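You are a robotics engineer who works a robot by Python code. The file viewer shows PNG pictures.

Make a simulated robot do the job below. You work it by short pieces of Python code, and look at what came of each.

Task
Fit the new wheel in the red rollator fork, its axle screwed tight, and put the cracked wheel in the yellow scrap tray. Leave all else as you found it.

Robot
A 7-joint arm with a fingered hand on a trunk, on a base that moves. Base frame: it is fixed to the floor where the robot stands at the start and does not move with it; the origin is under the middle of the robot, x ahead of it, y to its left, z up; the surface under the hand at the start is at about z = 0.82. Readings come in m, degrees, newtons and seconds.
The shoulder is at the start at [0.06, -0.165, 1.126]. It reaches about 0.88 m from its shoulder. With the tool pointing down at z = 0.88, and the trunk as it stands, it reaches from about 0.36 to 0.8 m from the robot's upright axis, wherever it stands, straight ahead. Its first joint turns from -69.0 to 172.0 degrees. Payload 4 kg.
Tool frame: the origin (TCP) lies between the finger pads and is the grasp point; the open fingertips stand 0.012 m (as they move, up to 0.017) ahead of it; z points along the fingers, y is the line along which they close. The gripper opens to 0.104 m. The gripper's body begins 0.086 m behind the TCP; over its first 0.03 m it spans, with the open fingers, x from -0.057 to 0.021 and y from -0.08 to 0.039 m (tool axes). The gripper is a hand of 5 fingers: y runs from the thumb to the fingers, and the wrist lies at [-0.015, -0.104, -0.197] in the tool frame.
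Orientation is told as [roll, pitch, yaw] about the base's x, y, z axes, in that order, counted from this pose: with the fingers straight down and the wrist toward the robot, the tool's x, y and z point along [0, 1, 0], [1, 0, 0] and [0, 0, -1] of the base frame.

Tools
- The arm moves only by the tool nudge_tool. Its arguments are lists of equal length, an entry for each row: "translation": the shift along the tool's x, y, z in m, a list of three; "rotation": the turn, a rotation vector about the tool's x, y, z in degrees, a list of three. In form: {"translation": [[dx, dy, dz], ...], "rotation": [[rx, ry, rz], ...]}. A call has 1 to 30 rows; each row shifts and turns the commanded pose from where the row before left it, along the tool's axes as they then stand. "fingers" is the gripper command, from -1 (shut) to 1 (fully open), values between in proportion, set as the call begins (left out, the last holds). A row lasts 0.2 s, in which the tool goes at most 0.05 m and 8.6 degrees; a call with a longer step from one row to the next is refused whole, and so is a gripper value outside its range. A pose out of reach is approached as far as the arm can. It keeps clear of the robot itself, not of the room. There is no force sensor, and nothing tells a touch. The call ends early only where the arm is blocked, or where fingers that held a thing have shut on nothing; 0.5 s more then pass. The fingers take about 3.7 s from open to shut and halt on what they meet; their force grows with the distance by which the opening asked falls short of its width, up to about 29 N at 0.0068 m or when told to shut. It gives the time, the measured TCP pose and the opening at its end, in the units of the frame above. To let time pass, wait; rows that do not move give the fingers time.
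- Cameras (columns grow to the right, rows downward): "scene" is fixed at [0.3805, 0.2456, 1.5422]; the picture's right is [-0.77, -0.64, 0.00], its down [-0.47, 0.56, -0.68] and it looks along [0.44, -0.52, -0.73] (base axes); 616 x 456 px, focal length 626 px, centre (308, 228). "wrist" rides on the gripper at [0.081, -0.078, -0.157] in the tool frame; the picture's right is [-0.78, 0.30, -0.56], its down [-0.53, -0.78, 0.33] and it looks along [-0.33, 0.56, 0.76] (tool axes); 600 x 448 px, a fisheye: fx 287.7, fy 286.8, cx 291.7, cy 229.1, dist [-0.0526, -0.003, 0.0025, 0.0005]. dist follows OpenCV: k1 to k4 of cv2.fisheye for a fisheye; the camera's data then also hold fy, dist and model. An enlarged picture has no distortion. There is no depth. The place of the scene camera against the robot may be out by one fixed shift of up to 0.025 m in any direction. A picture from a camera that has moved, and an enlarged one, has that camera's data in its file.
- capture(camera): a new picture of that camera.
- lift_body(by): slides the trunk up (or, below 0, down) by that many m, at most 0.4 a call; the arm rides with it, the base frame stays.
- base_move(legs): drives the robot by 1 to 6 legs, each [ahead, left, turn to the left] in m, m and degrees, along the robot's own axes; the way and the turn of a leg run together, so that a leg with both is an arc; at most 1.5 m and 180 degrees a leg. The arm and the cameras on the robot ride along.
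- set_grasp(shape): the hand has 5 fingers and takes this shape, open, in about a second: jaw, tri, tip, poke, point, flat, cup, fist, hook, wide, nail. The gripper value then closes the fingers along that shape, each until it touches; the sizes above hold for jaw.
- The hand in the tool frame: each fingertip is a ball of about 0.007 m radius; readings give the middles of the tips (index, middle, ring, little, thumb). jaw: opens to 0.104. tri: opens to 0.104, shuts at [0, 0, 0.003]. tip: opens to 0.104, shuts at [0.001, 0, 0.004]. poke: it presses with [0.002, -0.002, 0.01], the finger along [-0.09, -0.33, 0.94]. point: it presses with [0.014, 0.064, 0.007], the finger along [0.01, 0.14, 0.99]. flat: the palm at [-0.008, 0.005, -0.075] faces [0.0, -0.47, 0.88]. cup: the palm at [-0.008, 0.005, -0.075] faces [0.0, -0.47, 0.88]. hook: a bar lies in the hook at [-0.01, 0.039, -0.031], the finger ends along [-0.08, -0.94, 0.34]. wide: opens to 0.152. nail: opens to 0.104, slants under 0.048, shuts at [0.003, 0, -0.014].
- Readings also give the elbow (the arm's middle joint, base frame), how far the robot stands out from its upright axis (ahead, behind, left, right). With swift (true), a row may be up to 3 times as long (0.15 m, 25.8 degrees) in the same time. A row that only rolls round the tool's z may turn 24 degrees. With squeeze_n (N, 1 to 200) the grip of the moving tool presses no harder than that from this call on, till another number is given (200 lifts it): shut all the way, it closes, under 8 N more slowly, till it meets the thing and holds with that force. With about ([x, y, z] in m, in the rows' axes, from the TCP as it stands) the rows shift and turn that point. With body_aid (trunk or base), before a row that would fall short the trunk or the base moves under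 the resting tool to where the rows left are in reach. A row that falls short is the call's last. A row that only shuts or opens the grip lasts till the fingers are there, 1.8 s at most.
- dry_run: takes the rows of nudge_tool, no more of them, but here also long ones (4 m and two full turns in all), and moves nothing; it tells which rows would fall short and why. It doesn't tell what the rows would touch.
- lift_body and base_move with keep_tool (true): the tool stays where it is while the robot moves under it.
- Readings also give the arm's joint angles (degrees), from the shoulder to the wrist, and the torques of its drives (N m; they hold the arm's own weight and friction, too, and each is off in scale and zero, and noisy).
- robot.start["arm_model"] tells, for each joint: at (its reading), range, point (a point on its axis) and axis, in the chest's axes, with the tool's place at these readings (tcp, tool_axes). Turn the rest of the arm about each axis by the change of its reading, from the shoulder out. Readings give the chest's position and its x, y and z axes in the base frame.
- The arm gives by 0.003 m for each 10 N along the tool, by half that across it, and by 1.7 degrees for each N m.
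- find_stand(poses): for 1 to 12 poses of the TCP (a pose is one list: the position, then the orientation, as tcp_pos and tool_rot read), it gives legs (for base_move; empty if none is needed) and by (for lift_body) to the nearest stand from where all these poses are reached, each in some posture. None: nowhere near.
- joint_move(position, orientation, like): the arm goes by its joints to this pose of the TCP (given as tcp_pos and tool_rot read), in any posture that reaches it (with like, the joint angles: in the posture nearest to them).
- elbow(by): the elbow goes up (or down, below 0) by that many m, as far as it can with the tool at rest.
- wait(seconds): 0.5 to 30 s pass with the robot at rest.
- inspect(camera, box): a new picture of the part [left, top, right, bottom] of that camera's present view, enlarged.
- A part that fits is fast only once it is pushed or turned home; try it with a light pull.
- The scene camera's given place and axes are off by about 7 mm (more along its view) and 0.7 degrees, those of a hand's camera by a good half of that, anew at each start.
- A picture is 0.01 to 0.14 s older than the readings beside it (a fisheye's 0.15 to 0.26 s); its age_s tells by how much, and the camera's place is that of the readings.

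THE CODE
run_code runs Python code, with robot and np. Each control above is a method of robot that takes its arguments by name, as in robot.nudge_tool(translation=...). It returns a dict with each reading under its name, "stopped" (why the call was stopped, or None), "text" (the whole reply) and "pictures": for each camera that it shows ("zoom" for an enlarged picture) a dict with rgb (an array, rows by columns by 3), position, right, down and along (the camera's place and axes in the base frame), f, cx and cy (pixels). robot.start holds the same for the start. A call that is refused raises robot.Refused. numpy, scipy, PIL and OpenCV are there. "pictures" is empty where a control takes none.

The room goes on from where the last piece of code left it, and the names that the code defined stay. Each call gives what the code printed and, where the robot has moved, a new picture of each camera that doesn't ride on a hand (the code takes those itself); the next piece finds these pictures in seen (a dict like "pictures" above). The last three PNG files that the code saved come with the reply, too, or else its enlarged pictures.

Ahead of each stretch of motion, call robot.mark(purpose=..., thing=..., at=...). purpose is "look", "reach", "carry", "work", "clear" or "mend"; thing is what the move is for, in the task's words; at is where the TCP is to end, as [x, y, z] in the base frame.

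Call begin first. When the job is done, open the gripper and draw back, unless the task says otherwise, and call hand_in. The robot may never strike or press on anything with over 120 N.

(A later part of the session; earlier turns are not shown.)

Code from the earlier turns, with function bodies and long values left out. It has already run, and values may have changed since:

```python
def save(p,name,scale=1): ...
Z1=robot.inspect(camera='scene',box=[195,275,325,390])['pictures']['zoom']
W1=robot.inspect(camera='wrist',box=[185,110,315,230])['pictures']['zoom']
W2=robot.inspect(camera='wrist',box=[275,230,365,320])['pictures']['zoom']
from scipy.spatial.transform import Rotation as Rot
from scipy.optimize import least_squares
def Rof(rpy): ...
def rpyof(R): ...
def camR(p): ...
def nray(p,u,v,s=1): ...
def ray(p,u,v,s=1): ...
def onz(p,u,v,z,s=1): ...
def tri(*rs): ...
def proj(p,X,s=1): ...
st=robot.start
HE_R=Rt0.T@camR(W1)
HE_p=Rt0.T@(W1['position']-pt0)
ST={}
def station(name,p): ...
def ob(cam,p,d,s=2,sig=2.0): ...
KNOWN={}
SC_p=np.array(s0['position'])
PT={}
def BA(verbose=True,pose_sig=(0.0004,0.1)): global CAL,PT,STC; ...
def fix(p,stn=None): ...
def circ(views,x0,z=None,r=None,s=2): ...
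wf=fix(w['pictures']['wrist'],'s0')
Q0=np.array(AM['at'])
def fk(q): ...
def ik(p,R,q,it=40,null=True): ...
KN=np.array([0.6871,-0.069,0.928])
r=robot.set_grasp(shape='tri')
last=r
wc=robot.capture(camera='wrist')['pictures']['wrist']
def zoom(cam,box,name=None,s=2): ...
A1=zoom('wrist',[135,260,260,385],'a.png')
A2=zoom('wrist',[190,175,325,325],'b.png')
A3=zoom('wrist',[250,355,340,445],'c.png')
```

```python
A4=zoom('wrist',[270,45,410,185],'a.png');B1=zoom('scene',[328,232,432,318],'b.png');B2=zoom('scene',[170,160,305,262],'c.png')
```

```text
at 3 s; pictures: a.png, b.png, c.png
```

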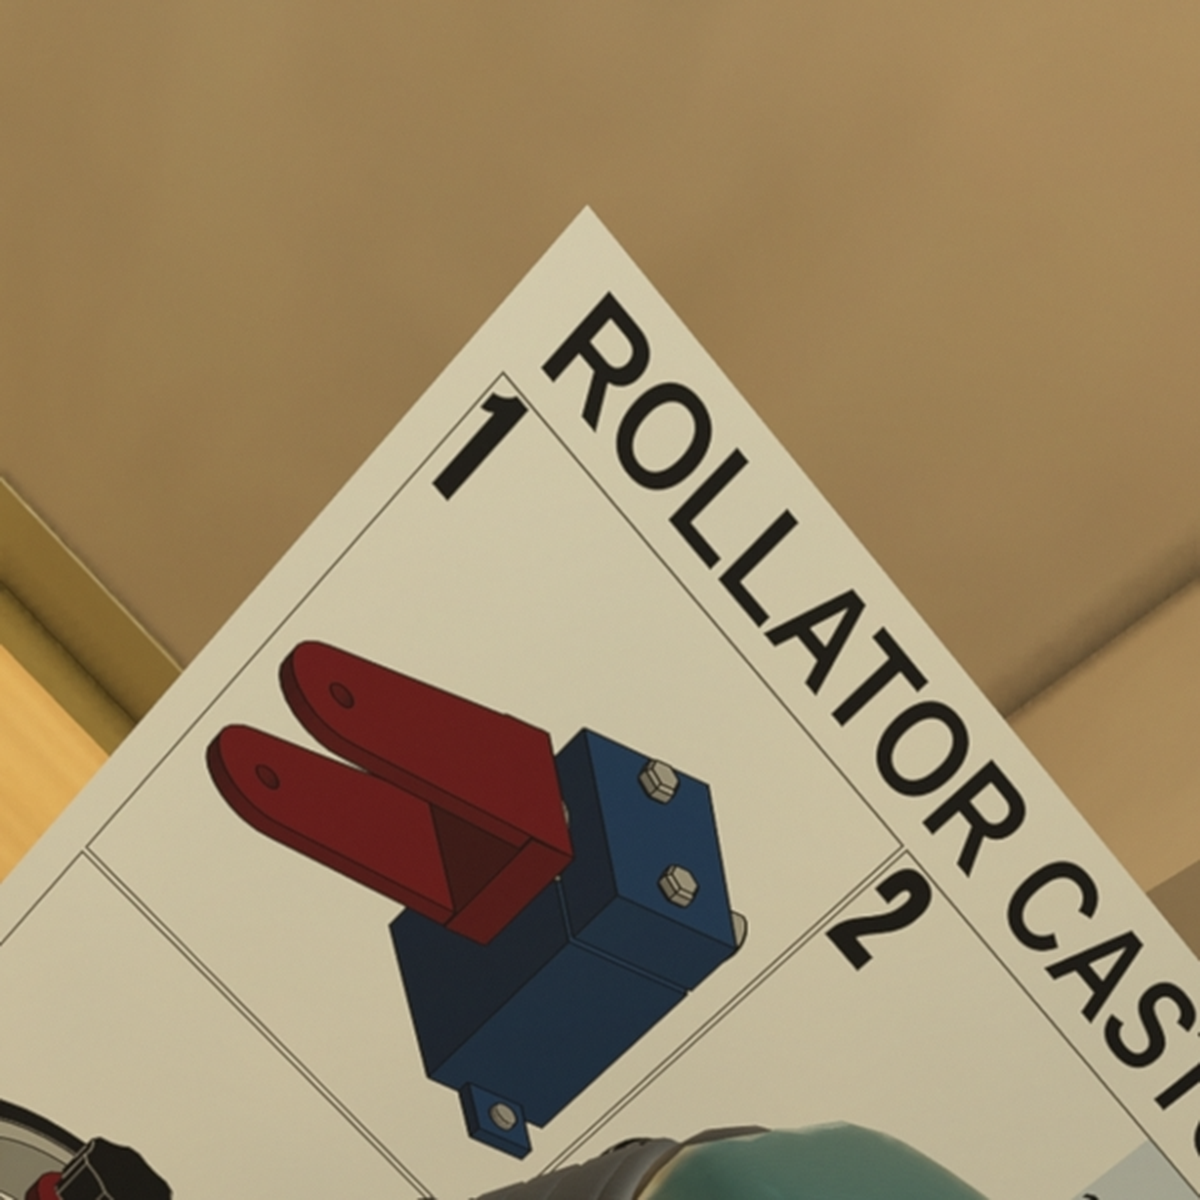

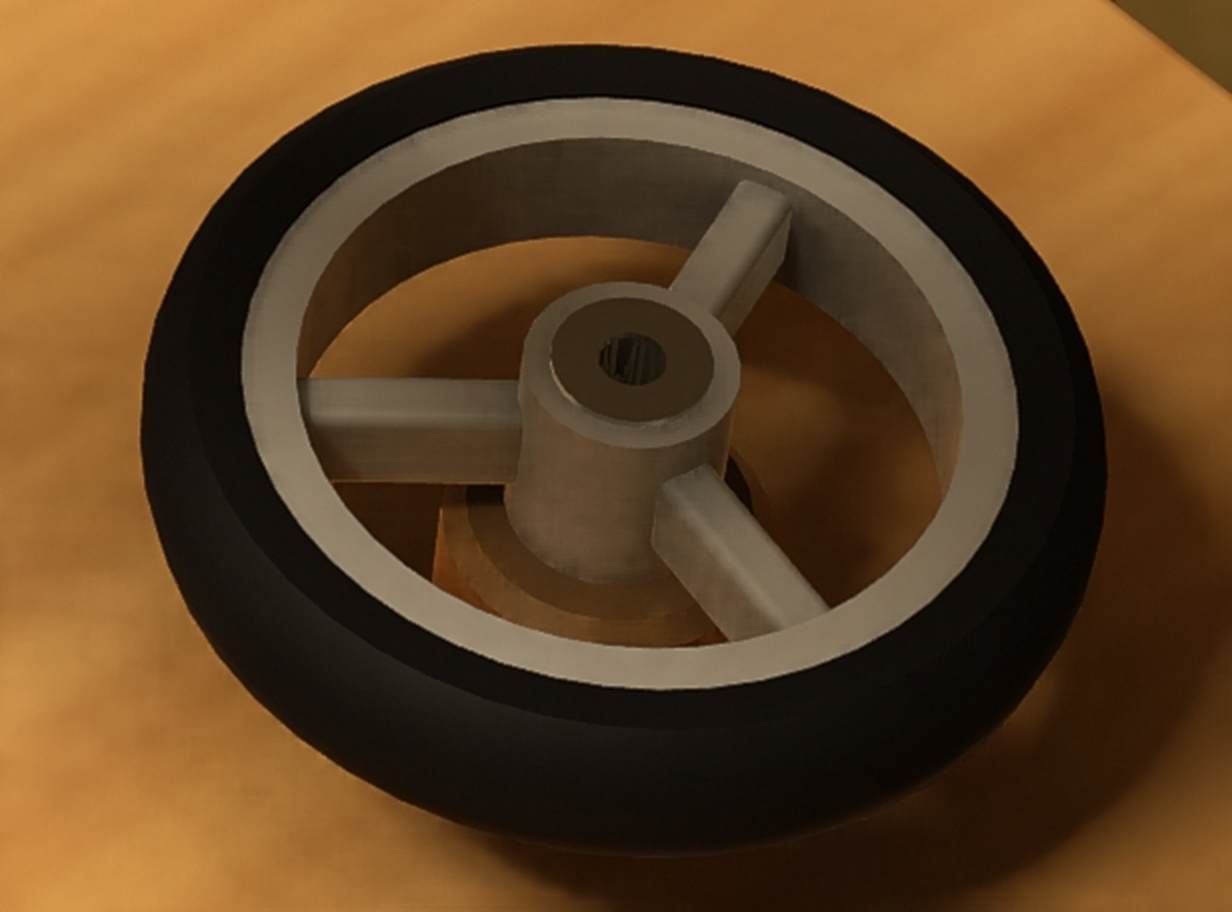

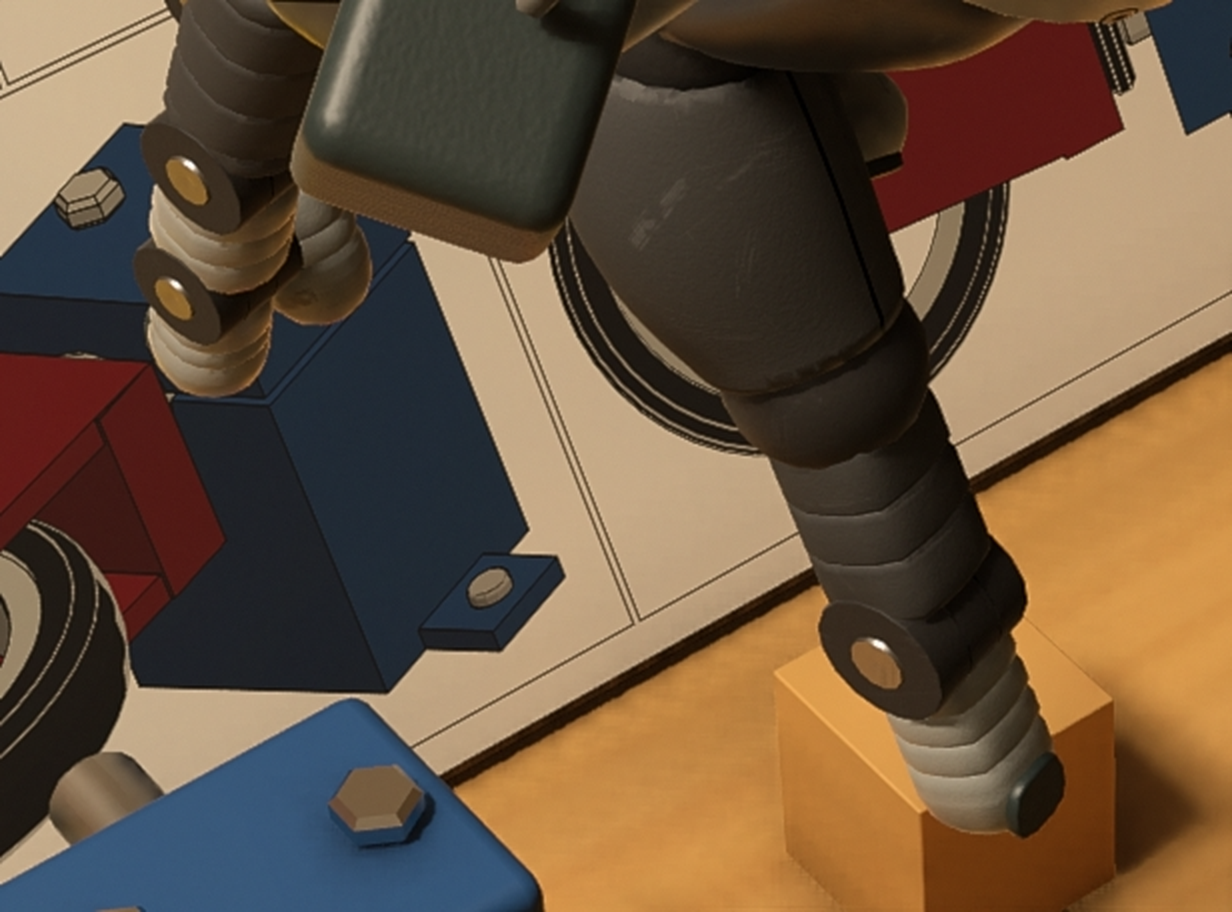

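```python
station('s1',A1)
ob('s1',A1,dict(c1=(571,195),c2=(348,394),c3=(357,769),c4=(436,848),c5=(761,866),c6=(990,602),redR=(1149,137),knob0=(741,500)))
ob('s1',A2,dict(redL=(354,600),redR=(598,801),boltL=(531,420),boltR=(722,586),footL=(248,487),fl1=(243,424),fl2=(167,504),shBL=(331,128),shBLo=(281,121),shBM=(985,707),bk1=(960,835),bk2=(881,990),bk2b=(772,1016),bkhole=(989,967.5),h_pip1=(1099,167),h_dip1=(971,224)))
ob('s1',A3,dict(nbore=(689.5,578)));ob('s0',W2,dict(nbore=(666,576)));ob('scene',B1,dict(nbore=(632.5,358.5)))
ob('s1',A4,dict(shTLo=(587,205),shTL=(503,373),shR=(609,291),shT12=(905,848),shhole=(342,694)))
ob('scene',B2,dict(h_pip1=(185,182),h_dip1=(172,298)))
for i,n in enumerate(['f_i','f_m','f_r','f_l','f_t']): KNOWN[n+'1']=('s1',np.array(last['fingertips'][i]),0.0005)
ob('scene',B2,dict(f_i1=(212,340),f_m1=(318,269),f_t1=(978,768)),sig=6)
ob('s1',A2,dict(f_i1=(953,296),f_m1=(1076,383)),sig=4)
BA()
print(ST['s1'][0],rpyof(ST['s1'][1]),ST['s0'][0],rpyof(ST['s0'][1]))
def Rz(a): return Rot.from_euler('z',a,degrees=True).as_matrix()
def rows_of(poses,start):
    p,R=start;T=[];Ro=[]
    for P,Q in poses:
        T.append((R.T@(np.array(P)-p)).tolist());Ro.append(Rot.from_matrix(R.T@Q).as_rotvec(degrees=True).tolist());p,R=np.array(P),Q
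    return T,Ro
cur=(np.array(last['tcp_pos']),Rof(last['tool_rot']))
poses=[(cur[0]+(KN+[0,0,.04]-cur[0])*k/9,Rof([0,0,-30*k])) for k in range(1,10)]+[(KN,Rof([0,0,-270]))]+[(KN,Rof([0,0,y])) for y in range(-250,51,20)]
T,Ro=rows_of(poses,cur)
d=robot.dry_run(translation=T,rotation=Ro);print(d['text'],d.keys())
```

```text
scene [-0.0116 -0.0189 -0.0088] [-1.1522  0.2247  0.6312] hand [-0.0006  0.0022  0.0021] [ 0.3655  0.2055 -0.1161] sd [0.0009 0.0009 0.0011] rms 0.6411305740157566
bad []
s0 [ 0.      0.0001 -0.0001] [ 0.0005 -0.0275 -0.0093]
s1 [ 0.     -0.0001  0.0001] [0.0083 0.0464 0.0207]
bk1 [ 0.8243 -0.2041  0.8657] [0.0015 0.0013 0.0016]
bk2 [ 0.7858 -0.1975  0.8657] [0.0014 0.0013 0.0016]
bk2b [ 0.7856 -0.1974  0.8222] [0.0016 0.0014 0.0018]
bk3 [ 0.779  -0.2363  0.8657] [0.0015 0.0015 0.0016]
bk4 [ 0.8179 -0.2428  0.8657] [0.0016 0.0015 0.0016]
bkhole [ 0.8019 -0.2202  0.8657] [0.0014 0.0014 0.0016]
boltL [ 0.8214 -0.0696  0.92  ] [0.0013 0.001  0.0015]
boltR [ 0.814  -0.1128  0.92  ] [0.0013 0.0011 0.0015]
c1 [ 0.7202 -0.0301  0.9029] [0.0011 0.0009 0.0013]
c2 [ 0.6827 -0.018   0.903 ] [0.001  0.0009 0.0013]
c3 [ 0.6421 -0.0449  0.9031] [0.001  0.0009 0.0013]
c4 [ 0.6369 -0.0593  0.9031] [0.001  0.0009 0.0013]
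c5 [ 0.6487 -0.1021  0.9032] [0.001  0.001  0.0013]
c6 [ 0.6934 -0.1193  0.903 ] [0.0011 0.001  0.0013]
f_i0 [ 0.5687 -0.104   1.0664] [0.0005 0.0005 0.0006]
f_i1 [ 0.7762 -0.0697  1.0656] [0.0006 0.0005 0.0006]
f_m0 [ 0.5694 -0.1209  1.0654] [0.0006 0.0005 0.0006]
f_m1 [ 0.7772 -0.0873  1.065 ] [0.0006 0.0006 0.0006]
f_r0 [ 0.5701 -0.1376  1.0694] [0.0006 0.0005 0.0006]
f_t0 [ 0.4518 -0.1108  1.0678] [0.0006 0.0006 0.0006]
f_t1 [ 0.6596 -0.0787  1.0675] [0.0006 0.0006 0.0006]
fl1 [ 0.8389 -0.0383  0.8254] [0.0015 0.0012 0.0018]
fl2 [ 0.8164 -0.0343  0.8254] [0.0014 0.0012 0.0018]
footL [ 0.8262 -0.0455  0.829 ] [0.0015 0.0012 0.0019]
footR [ 0.8101 -0.1384  0.829 ] [0.0019 0.0014 0.0019]
h_dip [ 0.5628 -0.0955  1.082 ] [0.0008 0.0007 0.0011]
h_dip1 [ 0.7732 -0.0626  1.0798] [0.0021 0.0013 0.0023]
h_pip [ 0.5543 -0.0935  1.1058] [0.0008 0.0008 0.0011]
h_pip1 [ 0.7652 -0.0613  1.1041] [0.0023 0.0014 0.0024]
h_tip [ 0.4575 -0.1003  1.0892] [0.0009 0.0013 0.002 ]
knob0 [ 0.687  -0.0685  0.9328] [0.001  0.0009 0.0014]
nbore [ 0.6427 -0.2628  0.8866] [0.0012 0.0013 0.0016]
redL [ 0.7798 -0.0588  0.9134] [0.0011 0.0009 0.0014]
redR [ 0.771  -0.1096  0.9133] [0.0011 0.001  0.0014]
shBL [ 0.9069 -0.0215  0.8324] [0.0017 0.0013 0.0018]
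shBLo [ 0.907  -0.0126  0.8237] [0.0019 0.0013 0.0021]
shBM [ 0.8733 -0.2187  0.8325] [0.0018 0.0016 0.0018]
shR [ 1.0477 -0.0506  1.0788] [0.0022 0.0013 0.0017]
shT12 [ 1.0149 -0.1754  1.0576] [0.002  0.0014 0.0016]
shT23 [ 0.9924 -0.3081  1.0575] [0.0022 0.0018 0.0016]
shTL [ 1.0373 -0.0438  1.0576] [0.0021 0.0012 0.0016]
shTLo [ 1.0544 -0.0371  1.0839] [0.0022 0.0013 0.0017]
shTR [ 0.9698 -0.4394  1.0576] [0.0026 0.0025 0.0016]
sharrow [ 0.9406 -0.3405  0.9844] [0.0035 0.0032 0.0032]
shhole [ 1.0005 -0.0574  1.0013] [0.0023 0.0013 0.0019]
[ 0.7182 -0.0781  1.0693] [ 0.1745  0.084  -0.0251] [ 0.5106 -0.1103  1.0698] [ 0.1  0.1 -0. ]
every row is in reach
fingertips at the last pose, as now bent (base frame): [[0.716, -0.017, 0.925], [0.731, -0.028, 0.924], [0.701, -0.089, 0.98], [0.709, -0.098, 0.984], [0.648, -0.113, 0.926]] dict_keys(['stopped', 'text', 'every row is in reach', 'fingertips at the last pose, as now bent (base frame)', 'pictures'])
at 3 s; pictures: scene
```

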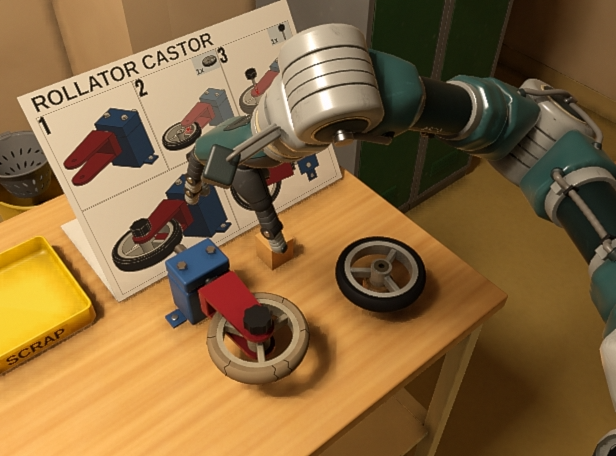

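```python
c=robot.capture(camera='wrist');print(c.keys(),c['text'])
def toolof(p):
    R=camR(p)@HE_R.T;return np.array(p['position'])-R@HE_p,R
for p in (wc,A1,A4,c['pictures']['wrist']): print(p['position'],toolof(p)[0],rpyof(toolof(p)[1]))
def fkw(r):
    P,R,_,_=fk(r['joint angles']);C=np.array(r['chest axes']).T;return np.array(r['chest position'])+C@P,rpyof(C@R)
print(fkw(st),fkw(last))
a1=fix(A1,'s1');z1=fix(Z1);b1=fix(B1);a3=fix(A3,'s1');w1=fix(W1,'s0');w2=fix(W2,'s0')
for uv in [(785,379),(856,449),(848,553),(762,630),(663,608),(618,510),(678,400)]:
    X=onz(a1,*uv,0.9328,2)-PT['knob0'];print(np.degrees(np.arctan2(X[1],X[0])).round(1),np.linalg.norm(X).round(4))
for dy in (-300,-315):
    poses=[(cur[0]+(KN+[0,0,.04]-cur[0])*k/9,Rof([0,0,dy*k/9])) for k in range(1,10)]+[(KN,Rof([0,0,dy]))]+[(KN,Rof([0,0,y])) for y in np.linspace(dy,70,18)[1:]]
    T,Ro=rows_of(poses,cur);print(robot.dry_run(translation=T,rotation=Ro)['text'])
```

```text
dict_keys(['stopped', 'text', 'taken', 'pictures']) taken
[0.6406 0.0018 1.2274] [ 0.7182 -0.0781  1.0693] [ 0.1745  0.084  -0.0251]
[0.6406 0.0018 1.2274] [ 0.7182 -0.0781  1.0693] [ 0.1745  0.084  -0.0251]
[0.6406 0.0018 1.2274] [ 0.7182 -0.0781  1.0693] [ 0.1745  0.084  -0.0251]
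[0.6406 0.0018 1.2274] [ 0.7182 -0.0781  1.0693] [ 0.1745  0.084  -0.0251]
(array([ 0.5077, -0.1065,  1.0711]), array([-0.0763, -0.0626,  0.0071])) (array([ 0.7167, -0.0755,  1.0712]), array([-0.0763, -0.0626,  0.0587]))
8.6 0.0172
-41.8 0.017
-90.7 0.0168
-142.4 0.017
168.3 0.0161
116.2 0.0165
60.4 0.0169
would fall short: row 27 (row 27: joint 7 at its end (1 is at the shoulder); short by 0.001 m and 17.0 degrees; another posture of the arm reaches the last pose; with body_aid the robot looks for a place from which the rows are in reach)
fingertips at the last pose, as now bent (base frame): [[0.698, -0.01, 0.925], [0.715, -0.015, 0.924], [0.707, -0.083, 0.98], [0.718, -0.089, 0.984], [0.666, -0.123, 0.926]]
would fall short: row 9, 10, 11, 27 (row 9: joint 3, 7 at its end (1 is at the shoulder); short by 0.004 m and 8.0 degrees; another posture of the arm reaches the last pose; with body_aid the robot looks for a place from which the rows are in reach)
fingertips at the last pose, as now bent (base frame): [[0.698, -0.01, 0.925], [0.715, -0.015, 0.924], [0.707, -0.083, 0.98], [0.718, -0.089, 0.984], [0.666, -0.123, 0.926]]
at 3 s; pictures: scene
```

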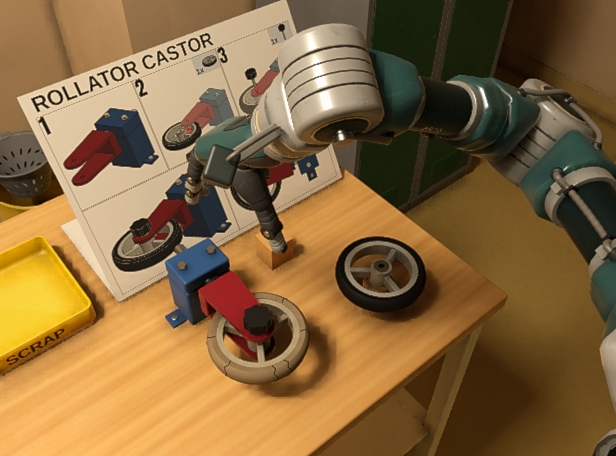

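```python
HE_p=np.array([0.081,-0.078,-0.157])
def tool_of(r,p=None):
    R=Rof(r['tool_rot'])
    if p is not None:
        R2=camR(p)@HE_R.T;R=Rot.from_rotvec(0.4*Rot.from_matrix(R2@R.T).as_rotvec()).as_matrix()@R
    return np.array(r['tcp_pos'],float),R
ST['s0']=tool_of(st,W1);ST['s1']=tool_of(last,A1)
BA(['knob0','bkhole','nbore','redL','bk2b'])
def fix(p,stn=None,r=None):
    q=dict(p)
    if np.allclose(p['position'],SC_p,atol=1e-3): P,R=CAL['sp'],CAL['sR']
    elif stn: P,R=STC[stn]
    else:
        pt,Rt=tool_of(r or last,p);P,R=pt+Rt@CAL['hp'],Rt@CAL['hR']
    q.update(position=P,right=R[:,0],down=R[:,1],along=R[:,2]);return q
CMD=(np.array(last['tcp_pos']),Rof([0.1,0.1,0]))
def brief(r): print('t',r['t'],'tcp',r['tcp_pos'],r['tool_rot'],'open',r['opening'],'stopped',r['stopped'],'\n  tips',[r['fingertips'][i] for i in (0,1,4)],'\n  q',r['joint angles'],'tau',r['joint torques'],'chest',r['chest position'])
def go(poses,show=True,**kw):
    global CMD,last
    T,Ro=rows_of(poses,CMD)
    T=[[0.0 if abs(v)<1e-7 else v for v in t] for t in T];Ro=[[0.0 if abs(v)<1e-5 else v for v in t] for t in Ro]
    r=robot.nudge_tool(translation=T,rotation=Ro,**kw);last=r;CMD=(np.array(poses[-1][0],float),poses[-1][1])
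    if show: brief(r)
    if r['stopped']: print(r['text'])
    return r
def gv(wd): return float(2*wd/0.104-1)
KN=PT['knob0']+[0,0,-0.005]
p0=CMD[0];p1=KN+[0,0,0.03];Rc=CMD[1]
poses=[(p0+(p1-p0)*k/13,Rc@Rz(240*k/12)) for k in range(1,13)]+[(p1,Rof([0,0,-246]))]
robot.mark(purpose='reach',thing='axle knob',at=KN.tolist())
try: r=go(poses,fingers=gv(0.058))
except robot.Refused as e: print('refused',e)
print(p1,last['pictures'].keys())
wc=robot.capture(camera='wrist')['pictures']['wrist'];save(wc,'a.png',2)
```

```text
scene [-0.0105 -0.0174 -0.0079] [-1.1561  0.164   0.3126] hand [-0.0006  0.0025  0.0012] [0.309  0.2231 0.191 ] sd [0.0009 0.0009 0.0011] rms 0.6459322297775387
bad []
s0 [ 0.0001 -0.0001 -0.    ] [-0.0235 -0.0334 -0.0296]
s1 [-0.0001  0.0001  0.    ] [ 0.0336  0.0333 -0.0035]
knob0 [ 0.6879 -0.0696  0.9326] [0.001  0.0009 0.0014]
bkhole [ 0.8024 -0.2223  0.8654] [0.0014 0.0014 0.0016]
nbore [ 0.6425 -0.2641  0.8861] [0.0012 0.0013 0.0016]
redL [ 0.781  -0.0603  0.9132] [0.0011 0.0009 0.0014]
bk2b [ 0.7862 -0.1994  0.8218] [0.0016 0.0014 0.0018]
refused row 1 steps farther than a row can; nothing moved
[ 0.6879 -0.0696  0.9576] dict_keys([])
at 3 s; pictures: scene, a.png
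```

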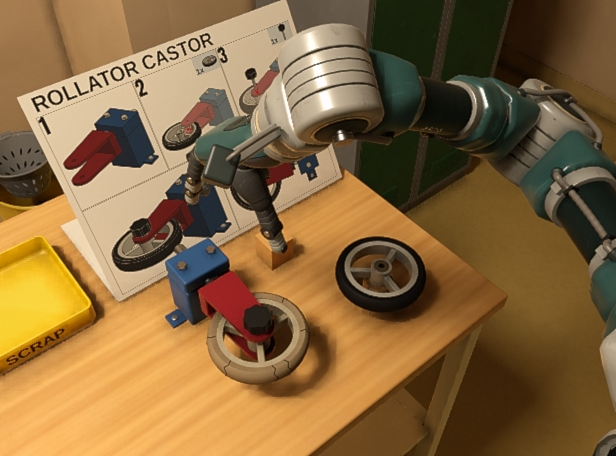

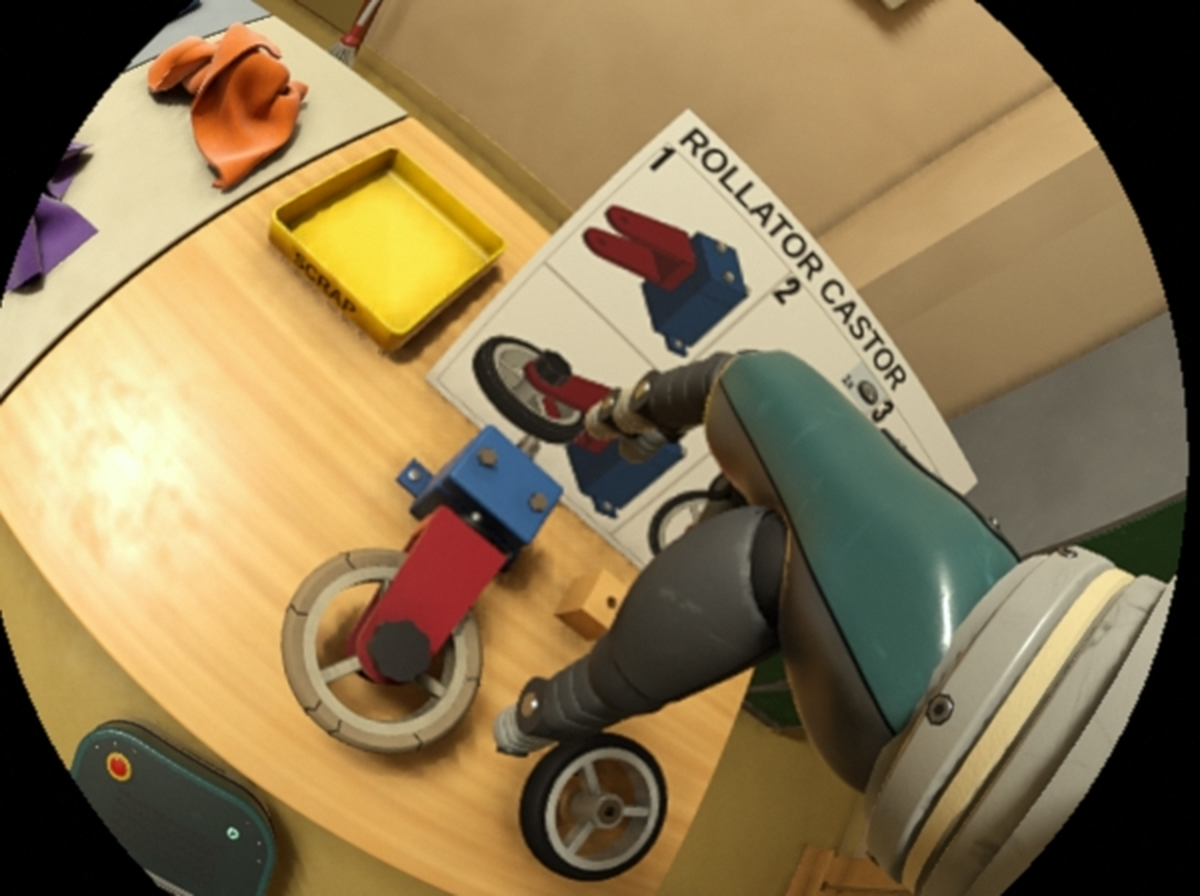

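```python
poses=[(p0+(p1-p0)*k/30,Rof([0.1*(1-k/30),0.1*(1-k/30),-246*k/30])) for k in range(1,31)]
robot.mark(purpose='reach',thing='axle knob',at=KN.tolist())
r=go(poses,fingers=gv(0.058))
print(p1,last['pictures'].keys())
wc=robot.capture(camera='wrist')['pictures']['wrist'];save(wc,'a.png',2)
```

```text
t 10.3 tcp [0.6864, -0.0678, 0.9599] [-0.1, 0.0, 114.1] open 0.057 stopped None 
  tips [[0.0089, 0.0359, 0.004], [-0.0091, 0.0357, 0.0036], [-0.0001, -0.0376, 0.0026]] 
  q [118.6, 42.9, -125.5, 95.7, -31.8, 65.4, 95.4] tau [12.11, -2.88, 7.94, -2.0, 0.52, -0.03, -0.3] chest [0.212, 0.0284, 1.1267]
[ 0.6879 -0.0696  0.9576] dict_keys([])
at 10 s; pictures: scene, a.png
```

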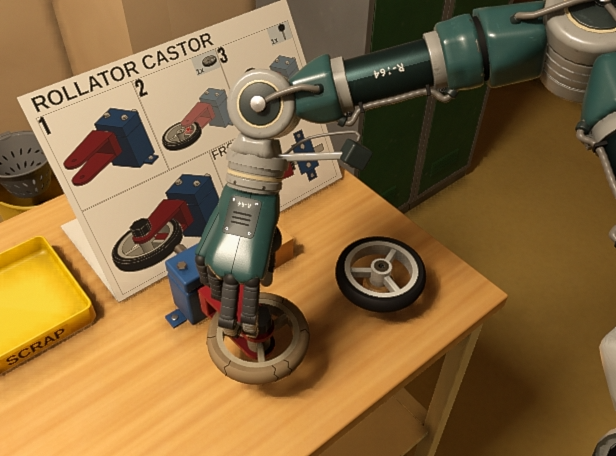

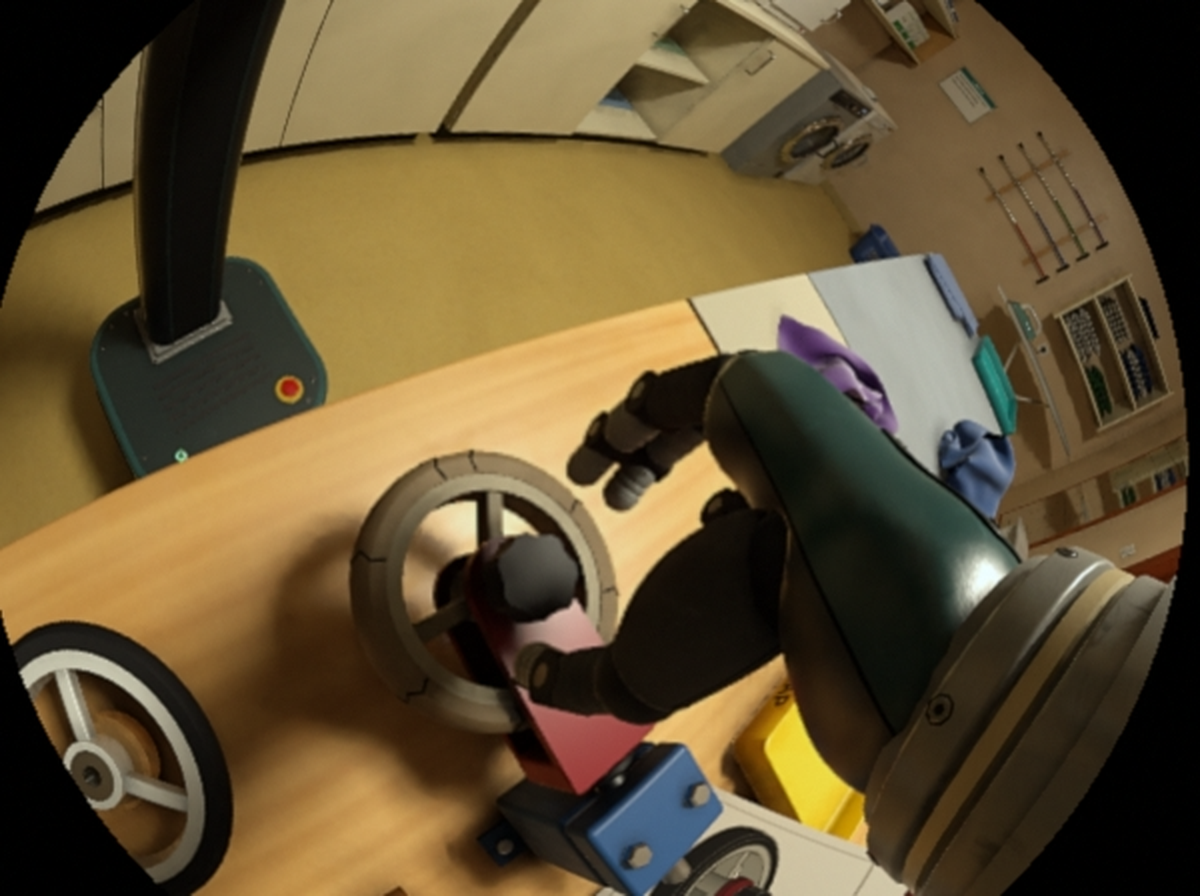

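```python
print(last['text']);print(fkw(last),toolof(wc)[0],rpyof(toolof(wc)[1]))
C1=zoom('wrist',[170,215,330,375],'a.png');C2=zoom('wrist',[235,340,365,447],'b.png');C3=zoom('scene',[200,280,315,390],'c.png')
r2=last
```

```text
t: 10.3
tcp_pos: [0.6864, -0.0678, 0.9599]
tool_rot: [-0.1, 0.0, 114.1]
opening: 0.057
shape: tri
fingertips: [[0.0089, 0.0359, 0.004], [-0.0091, 0.0357, 0.0036], [-0.0246, -0.0072, -0.0546], [-0.0364, -0.0083, -0.062], [-0.0001, -0.0376, 0.0026]]
joint angles: [118.6, 42.9, -125.5, 95.7, -31.8, 65.4, 95.4]
joint torques: [12.11, -2.88, 7.94, -2.0, 0.52, -0.03, -0.3]
elbow: [0.502, -0.3549, 1.2409]
joints allow a turn about the tool's z of: [50.0, -290.0]
trunk travel left (down, up): [-0.621, 0.289]
robot x, y, heading: [0.2061, 0.029, 0.2]
stands out: [0.591, 0.24, 0.24, 0.468]
chest position: [0.212, 0.0284, 1.1267]
chest axes: [[1.0, 0.0009, -0.0026], [-0.0009, 1.0, 0.0026], [0.0026, -0.0026, 1.0]]
(array([ 0.6849, -0.0646,  0.9607]), array([ -0.2077,   0.1052, 114.1881])) [ 0.686  -0.0689  0.9591] [ -0.0232  -0.0685 114.19  ]
at 10 s; pictures: a.png, b.png, c.png
```

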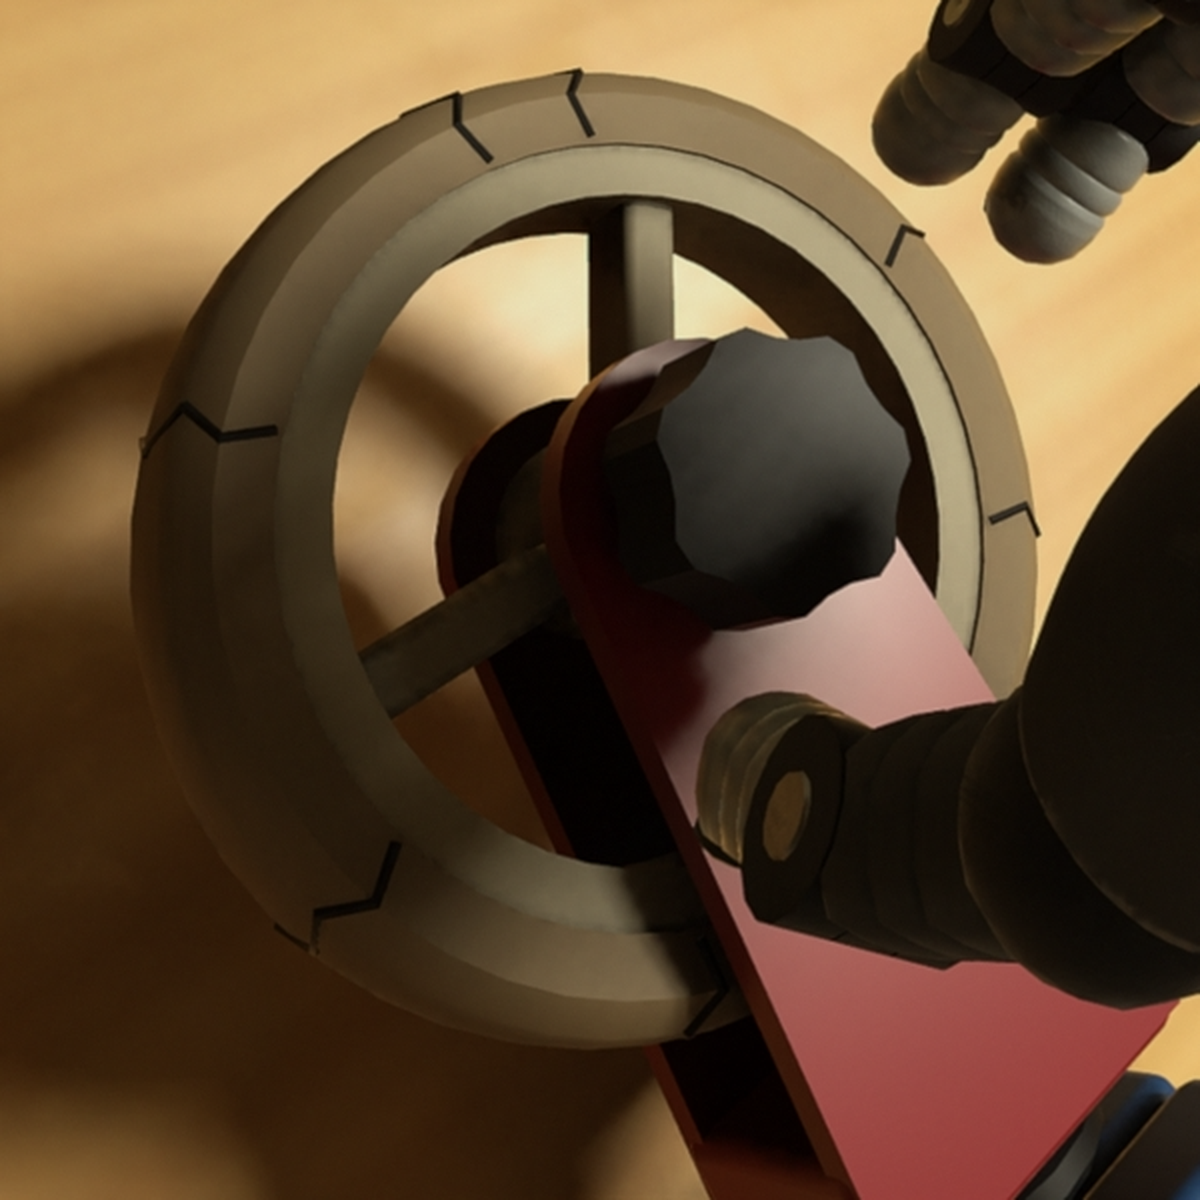

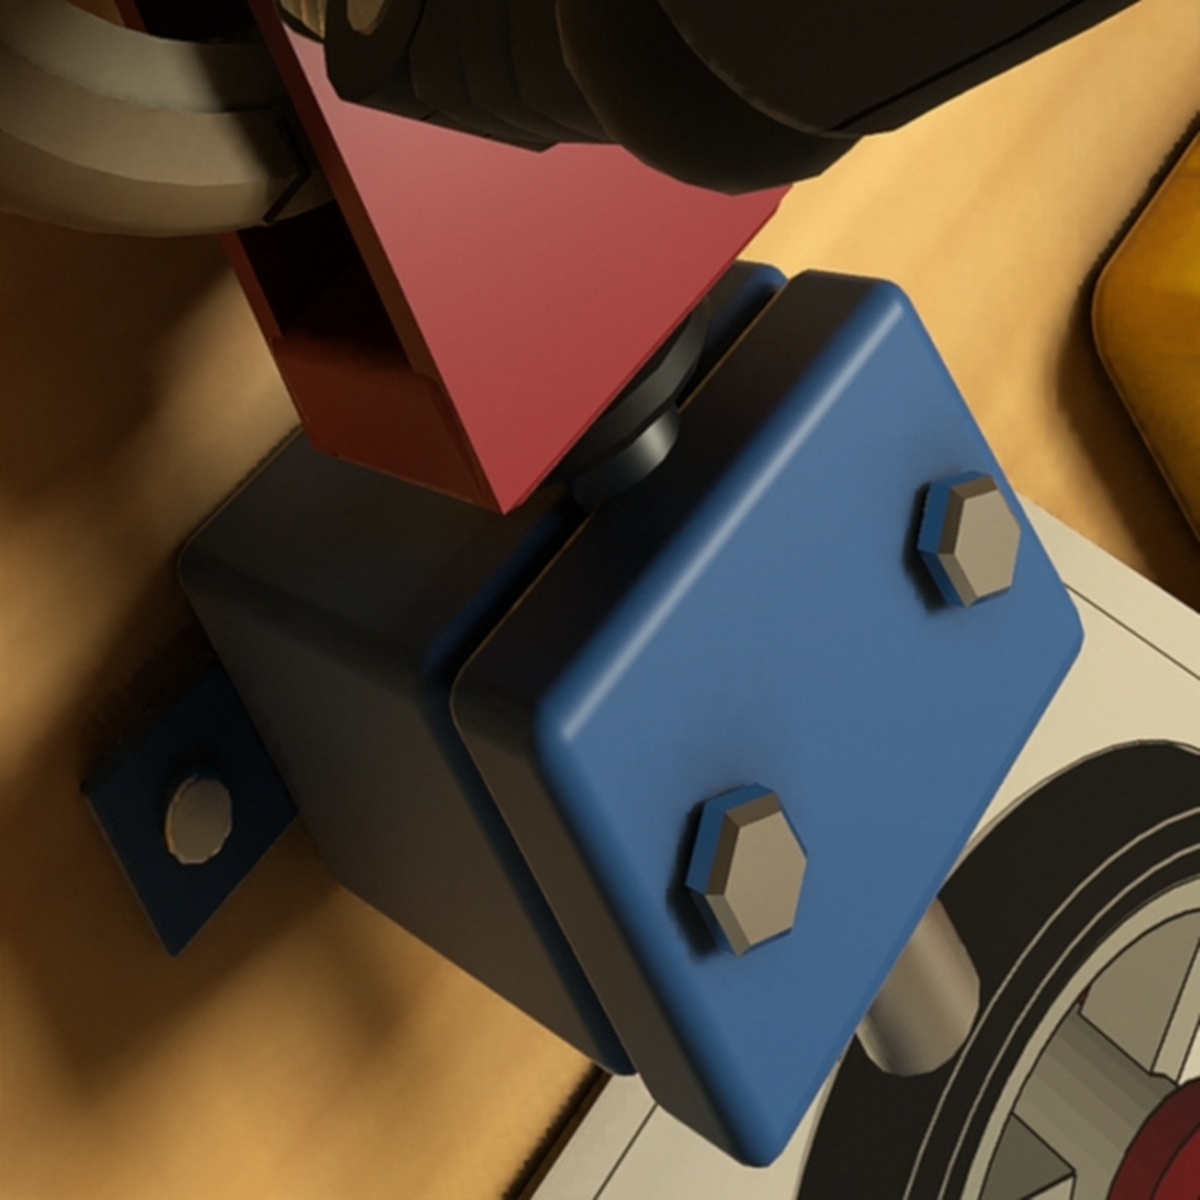

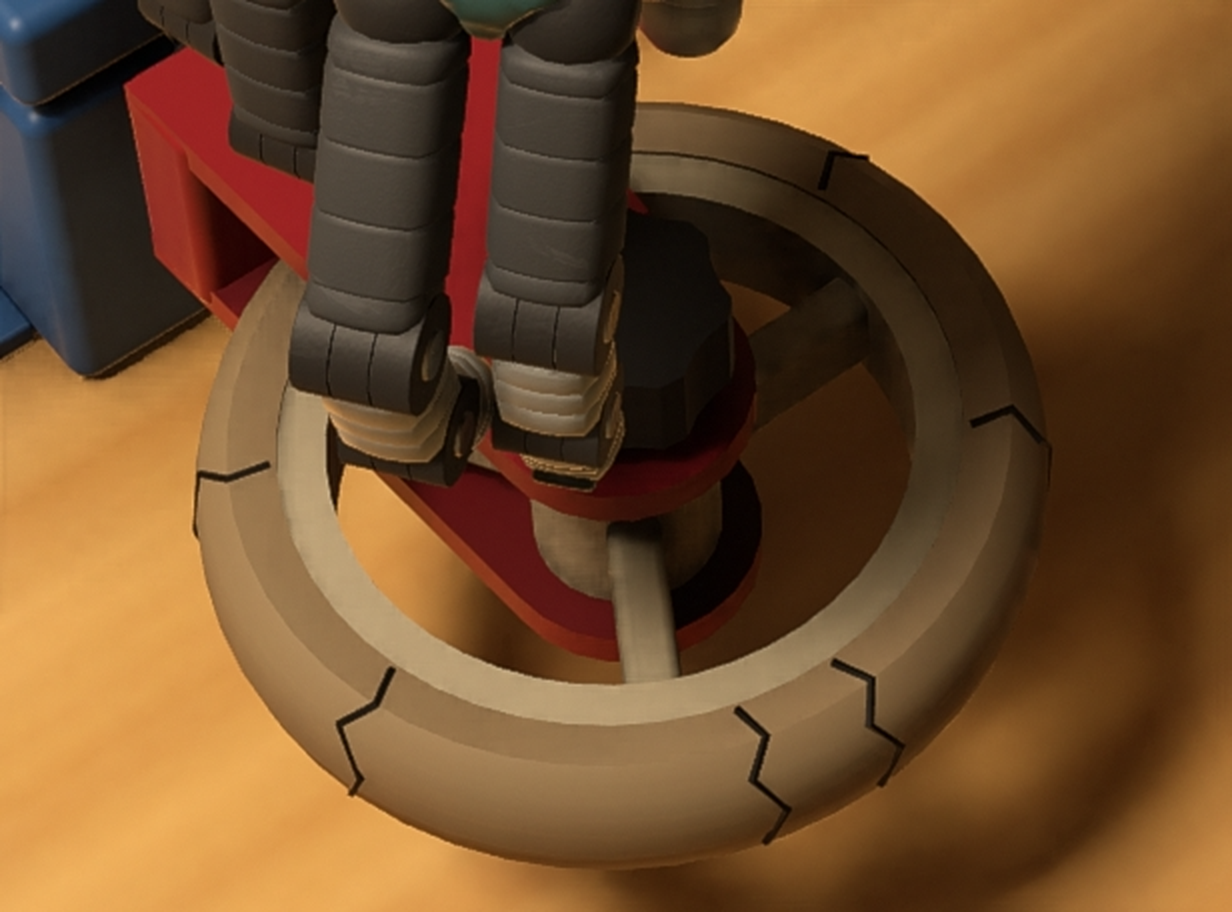

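```python
ST['s2']=tool_of(r2,C1)
ob('s2',C1,dict(c1=(990,520),c2=(889,264),c3=(591,134),c4=(490,161),c5=(276,430),c6=(395,843)))
ob('s2',C2,dict(redR=(504,513),boltL=(988,541),boltR=(770,874),footR=(198,820)),sig=3)
for i,n in enumerate(['f_i','f_m','f_r','f_l','f_t']): KNOWN[n+'2']=('s2',np.array(r2['fingertips'][i]),0.0003)
ob('s2',C1,dict(f_i2=(930,127),f_m2=(1043,205)),sig=4)
BA(['knob0','bkhole','nbore','redL','bk2b','c1'],pose_sig=(0.0008,0.12))
def toolpose(stn):
    P,R=STC[stn];Rt=R@CAL['hR'].T;return P-Rt@CAL['hp'],Rt
pt,Rt=toolpose('s2');print(pt,rpyof(Rt),'knob in tool',Rt.T@(PT['knob0']-pt))
c1=fix(C1,'s2');print(proj(c1,PT['knob0'],2),proj(c1,pt+Rt@np.array(r2['fingertips'][4]),2))
P=np.array([PT['c%d'%i] for i in range(1,7)]);so=least_squares(lambda x:np.linalg.norm(P[:,:2]-x[:2],axis=1)-x[2],[.687,-.069,.05]);print(so.x,so.fun)
```

```text
scene [-0.0119 -0.0193 -0.0089] [-1.1005  0.0805  0.4268] hand [-0.0009  0.0016  0.001 ] [0.2062 0.2982 0.0627] sd [0.0008 0.0008 0.0008] rms 0.6471227130262505
bad []
s0 [ 0.0001 -0.0002 -0.0001] [-0.0279 -0.03   -0.027 ]
s1 [-0.0011  0.0003  0.0004] [ 0.0354  0.0584 -0.0096]
s2 [ 0.0009 -0.     -0.0004] [0.0188 0.0255 0.0008]
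knob0 [ 0.6865 -0.0689  0.9345] [0.0008 0.0006 0.0013]
bkhole [ 0.8008 -0.2204  0.8678] [0.0013 0.0012 0.0016]
nbore [ 0.6417 -0.2625  0.8881] [0.0011 0.0011 0.0016]
redL [ 0.7791 -0.0594  0.9155] [0.001  0.0007 0.0012]
bk2b [ 0.7848 -0.1977  0.8243] [0.0014 0.0011 0.0018]
c1 [ 0.7199 -0.0307  0.9047] [0.0008 0.0007 0.0011]
[ 0.6873 -0.0678  0.9595] [ -0.0537  -0.055  114.1368] knob in tool [ 0.0012 -0.0006  0.025 ]
[[786.0421 467.8788]] [[781.3823 782.1421]]
[ 0.6866 -0.0689  0.0507] [-0. -0.  0. -0. -0.  0.]
at 10 s; pictures: none, as the robot has not moved
```

```python
robot.mark(purpose='reach',thing='axle knob',at=[0.6866,-0.0689,0.9295])
d=Rt@np.array([0.0012,-0.001,0.0303]);p0,Rc=CMD
r=go([(p0+d*k,Rc) for k in (0.35,0.7,0.92,1)],fingers=gv(0.048))
r=go([CMD],fingers=-1)
print(CMD[0])
C1=zoom('wrist',[205,205,335,335],'a.png');C3=zoom('scene',[200,280,315,390],'c.png')
```

```text
t 11.6 tcp [0.6858, -0.0691, 0.927] [-0.2, -0.1, 114.1] open 0.0488 stopped None 
  tips [[0.0076, 0.0307, 0.0035], [-0.0086, 0.0319, 0.0026], [0.0006, -0.033, 0.0028]] 
  q [115.5, 43.2, -126.3, 96.3, -33.4, 62.5, 93.9] tau [12.02, -2.52, 8.13, -2.01, 0.58, 0.13, -0.35] chest [0.2121, 0.0284, 1.1267]
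t 13.5 tcp [0.6861, -0.0697, 0.9291] [0.0, -0.2, 114.1] open 0.0223 stopped None 
  tips [[0.0096, 0.0184, 0.0038], [-0.0081, 0.0195, 0.0043], [0.0006, -0.0211, 0.0035]] 
  q [115.5, 43.2, -126.3, 96.3, -33.4, 62.5, 93.9] tau [12.48, -4.03, 8.57, -1.47, 0.75, -0.26, -0.31] chest [0.2119, 0.0281, 1.1267]
[ 0.6872 -0.0709  0.9273]
at 13 s; pictures: scene, a.png, c.png
```

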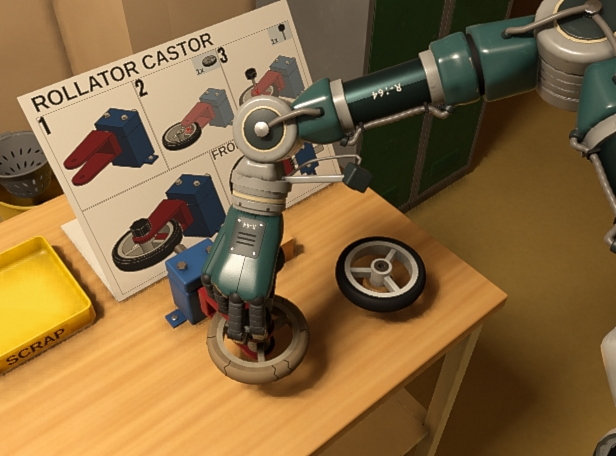

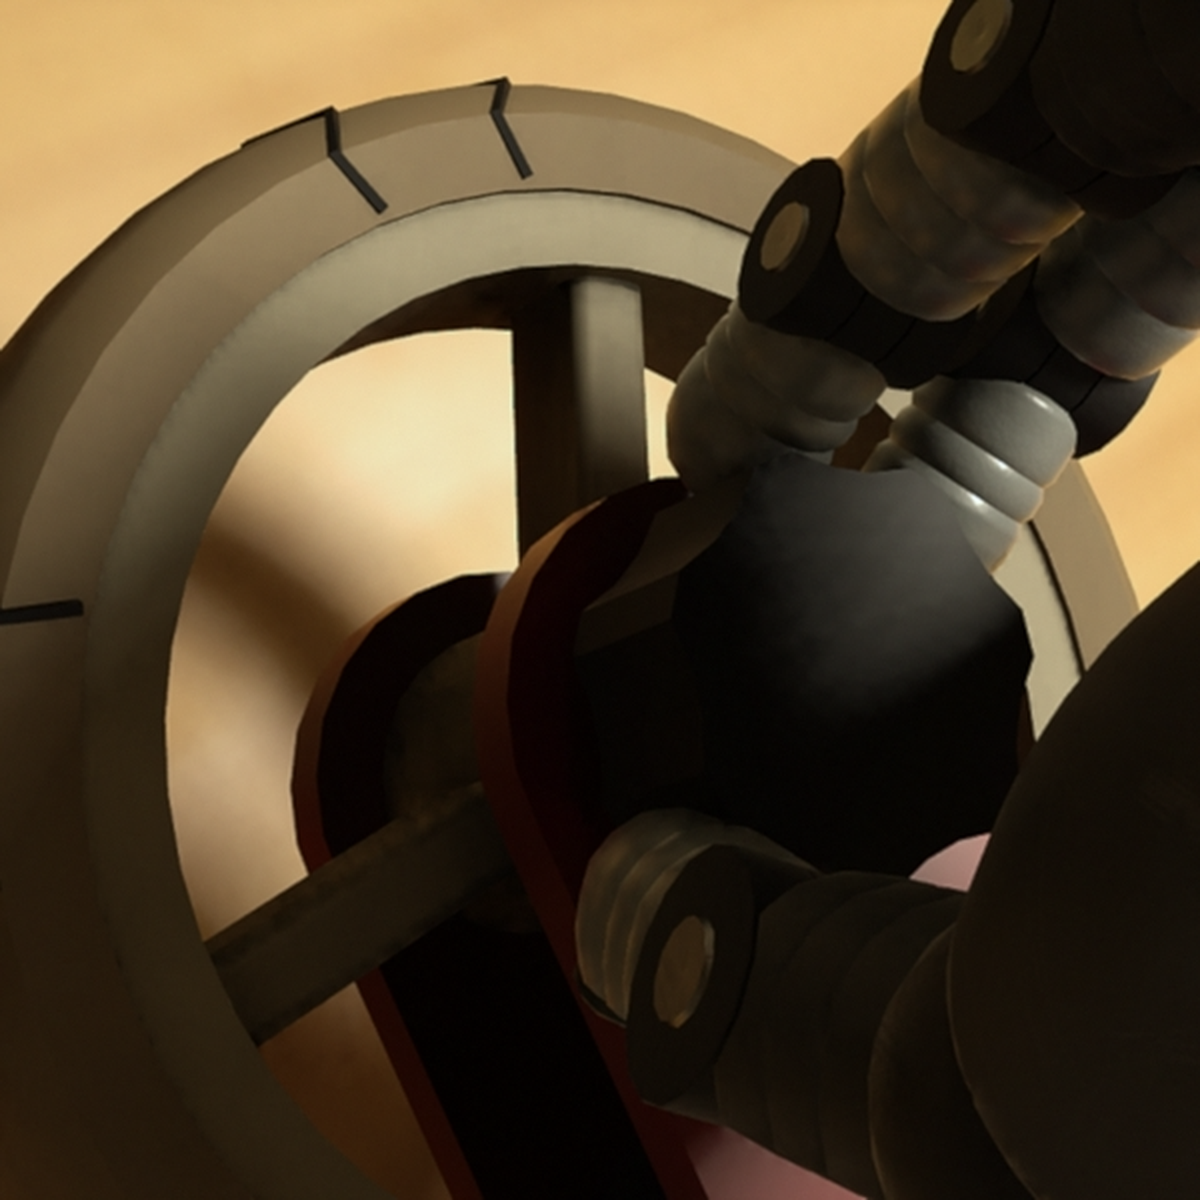

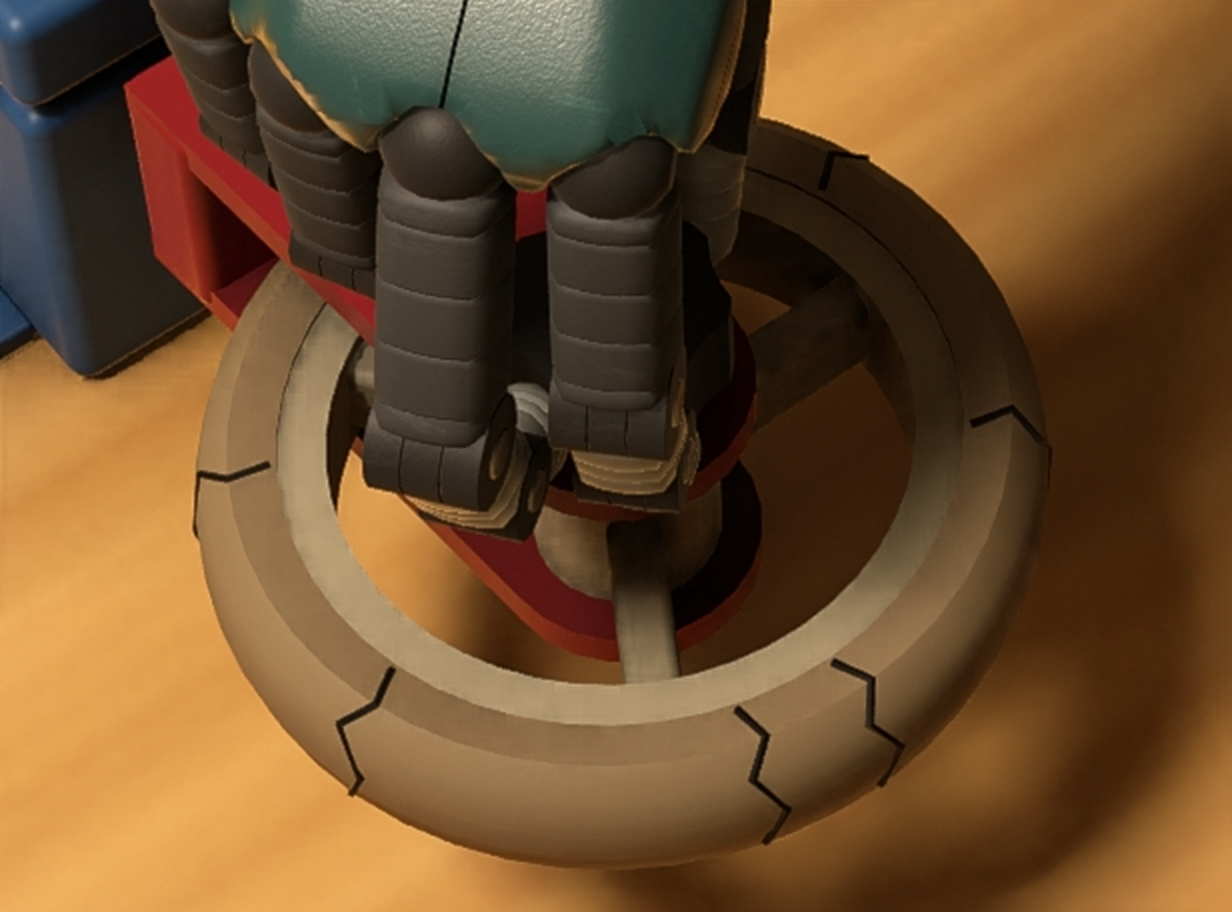

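```python
def gam(p,name,s=2,g=0.55):
    im=(255*(np.asarray(p['rgb'])/255.)**g).astype(np.uint8);save({'rgb':im},name,s)
robot.mark(purpose='work',thing='axle knob (unscrew)',at=[0.6866,-0.0689,0.930])
G0=C1;PK=CMD[0].copy()
r=go([(PK+[0,0,0.0005*k/13],Rof([0,0,-246+8*k])) for k in range(1,14)])
G1=zoom('wrist',[205,205,335,335]);gam(G0,'a.png',1.5);gam(G1,'b.png',1.5)
```

```text
t 16.5 tcp [0.6892, -0.0722, 0.929] [0.0, 0.1, -141.9] open 0.0211 stopped None 
  tips [[0.0098, 0.0148, 0.0042], [-0.0077, 0.0186, 0.0039], [0.0002, -0.0215, 0.0034]] 
  q [109.4, 21.1, -118.2, 86.6, -57.8, 106.2, 19.4] tau [12.0, -3.21, 7.61, 1.59, 2.37, 0.8, -0.56] chest [0.2138, 0.027, 1.1268]
at 16 s; pictures: scene, a.png, b.png
```

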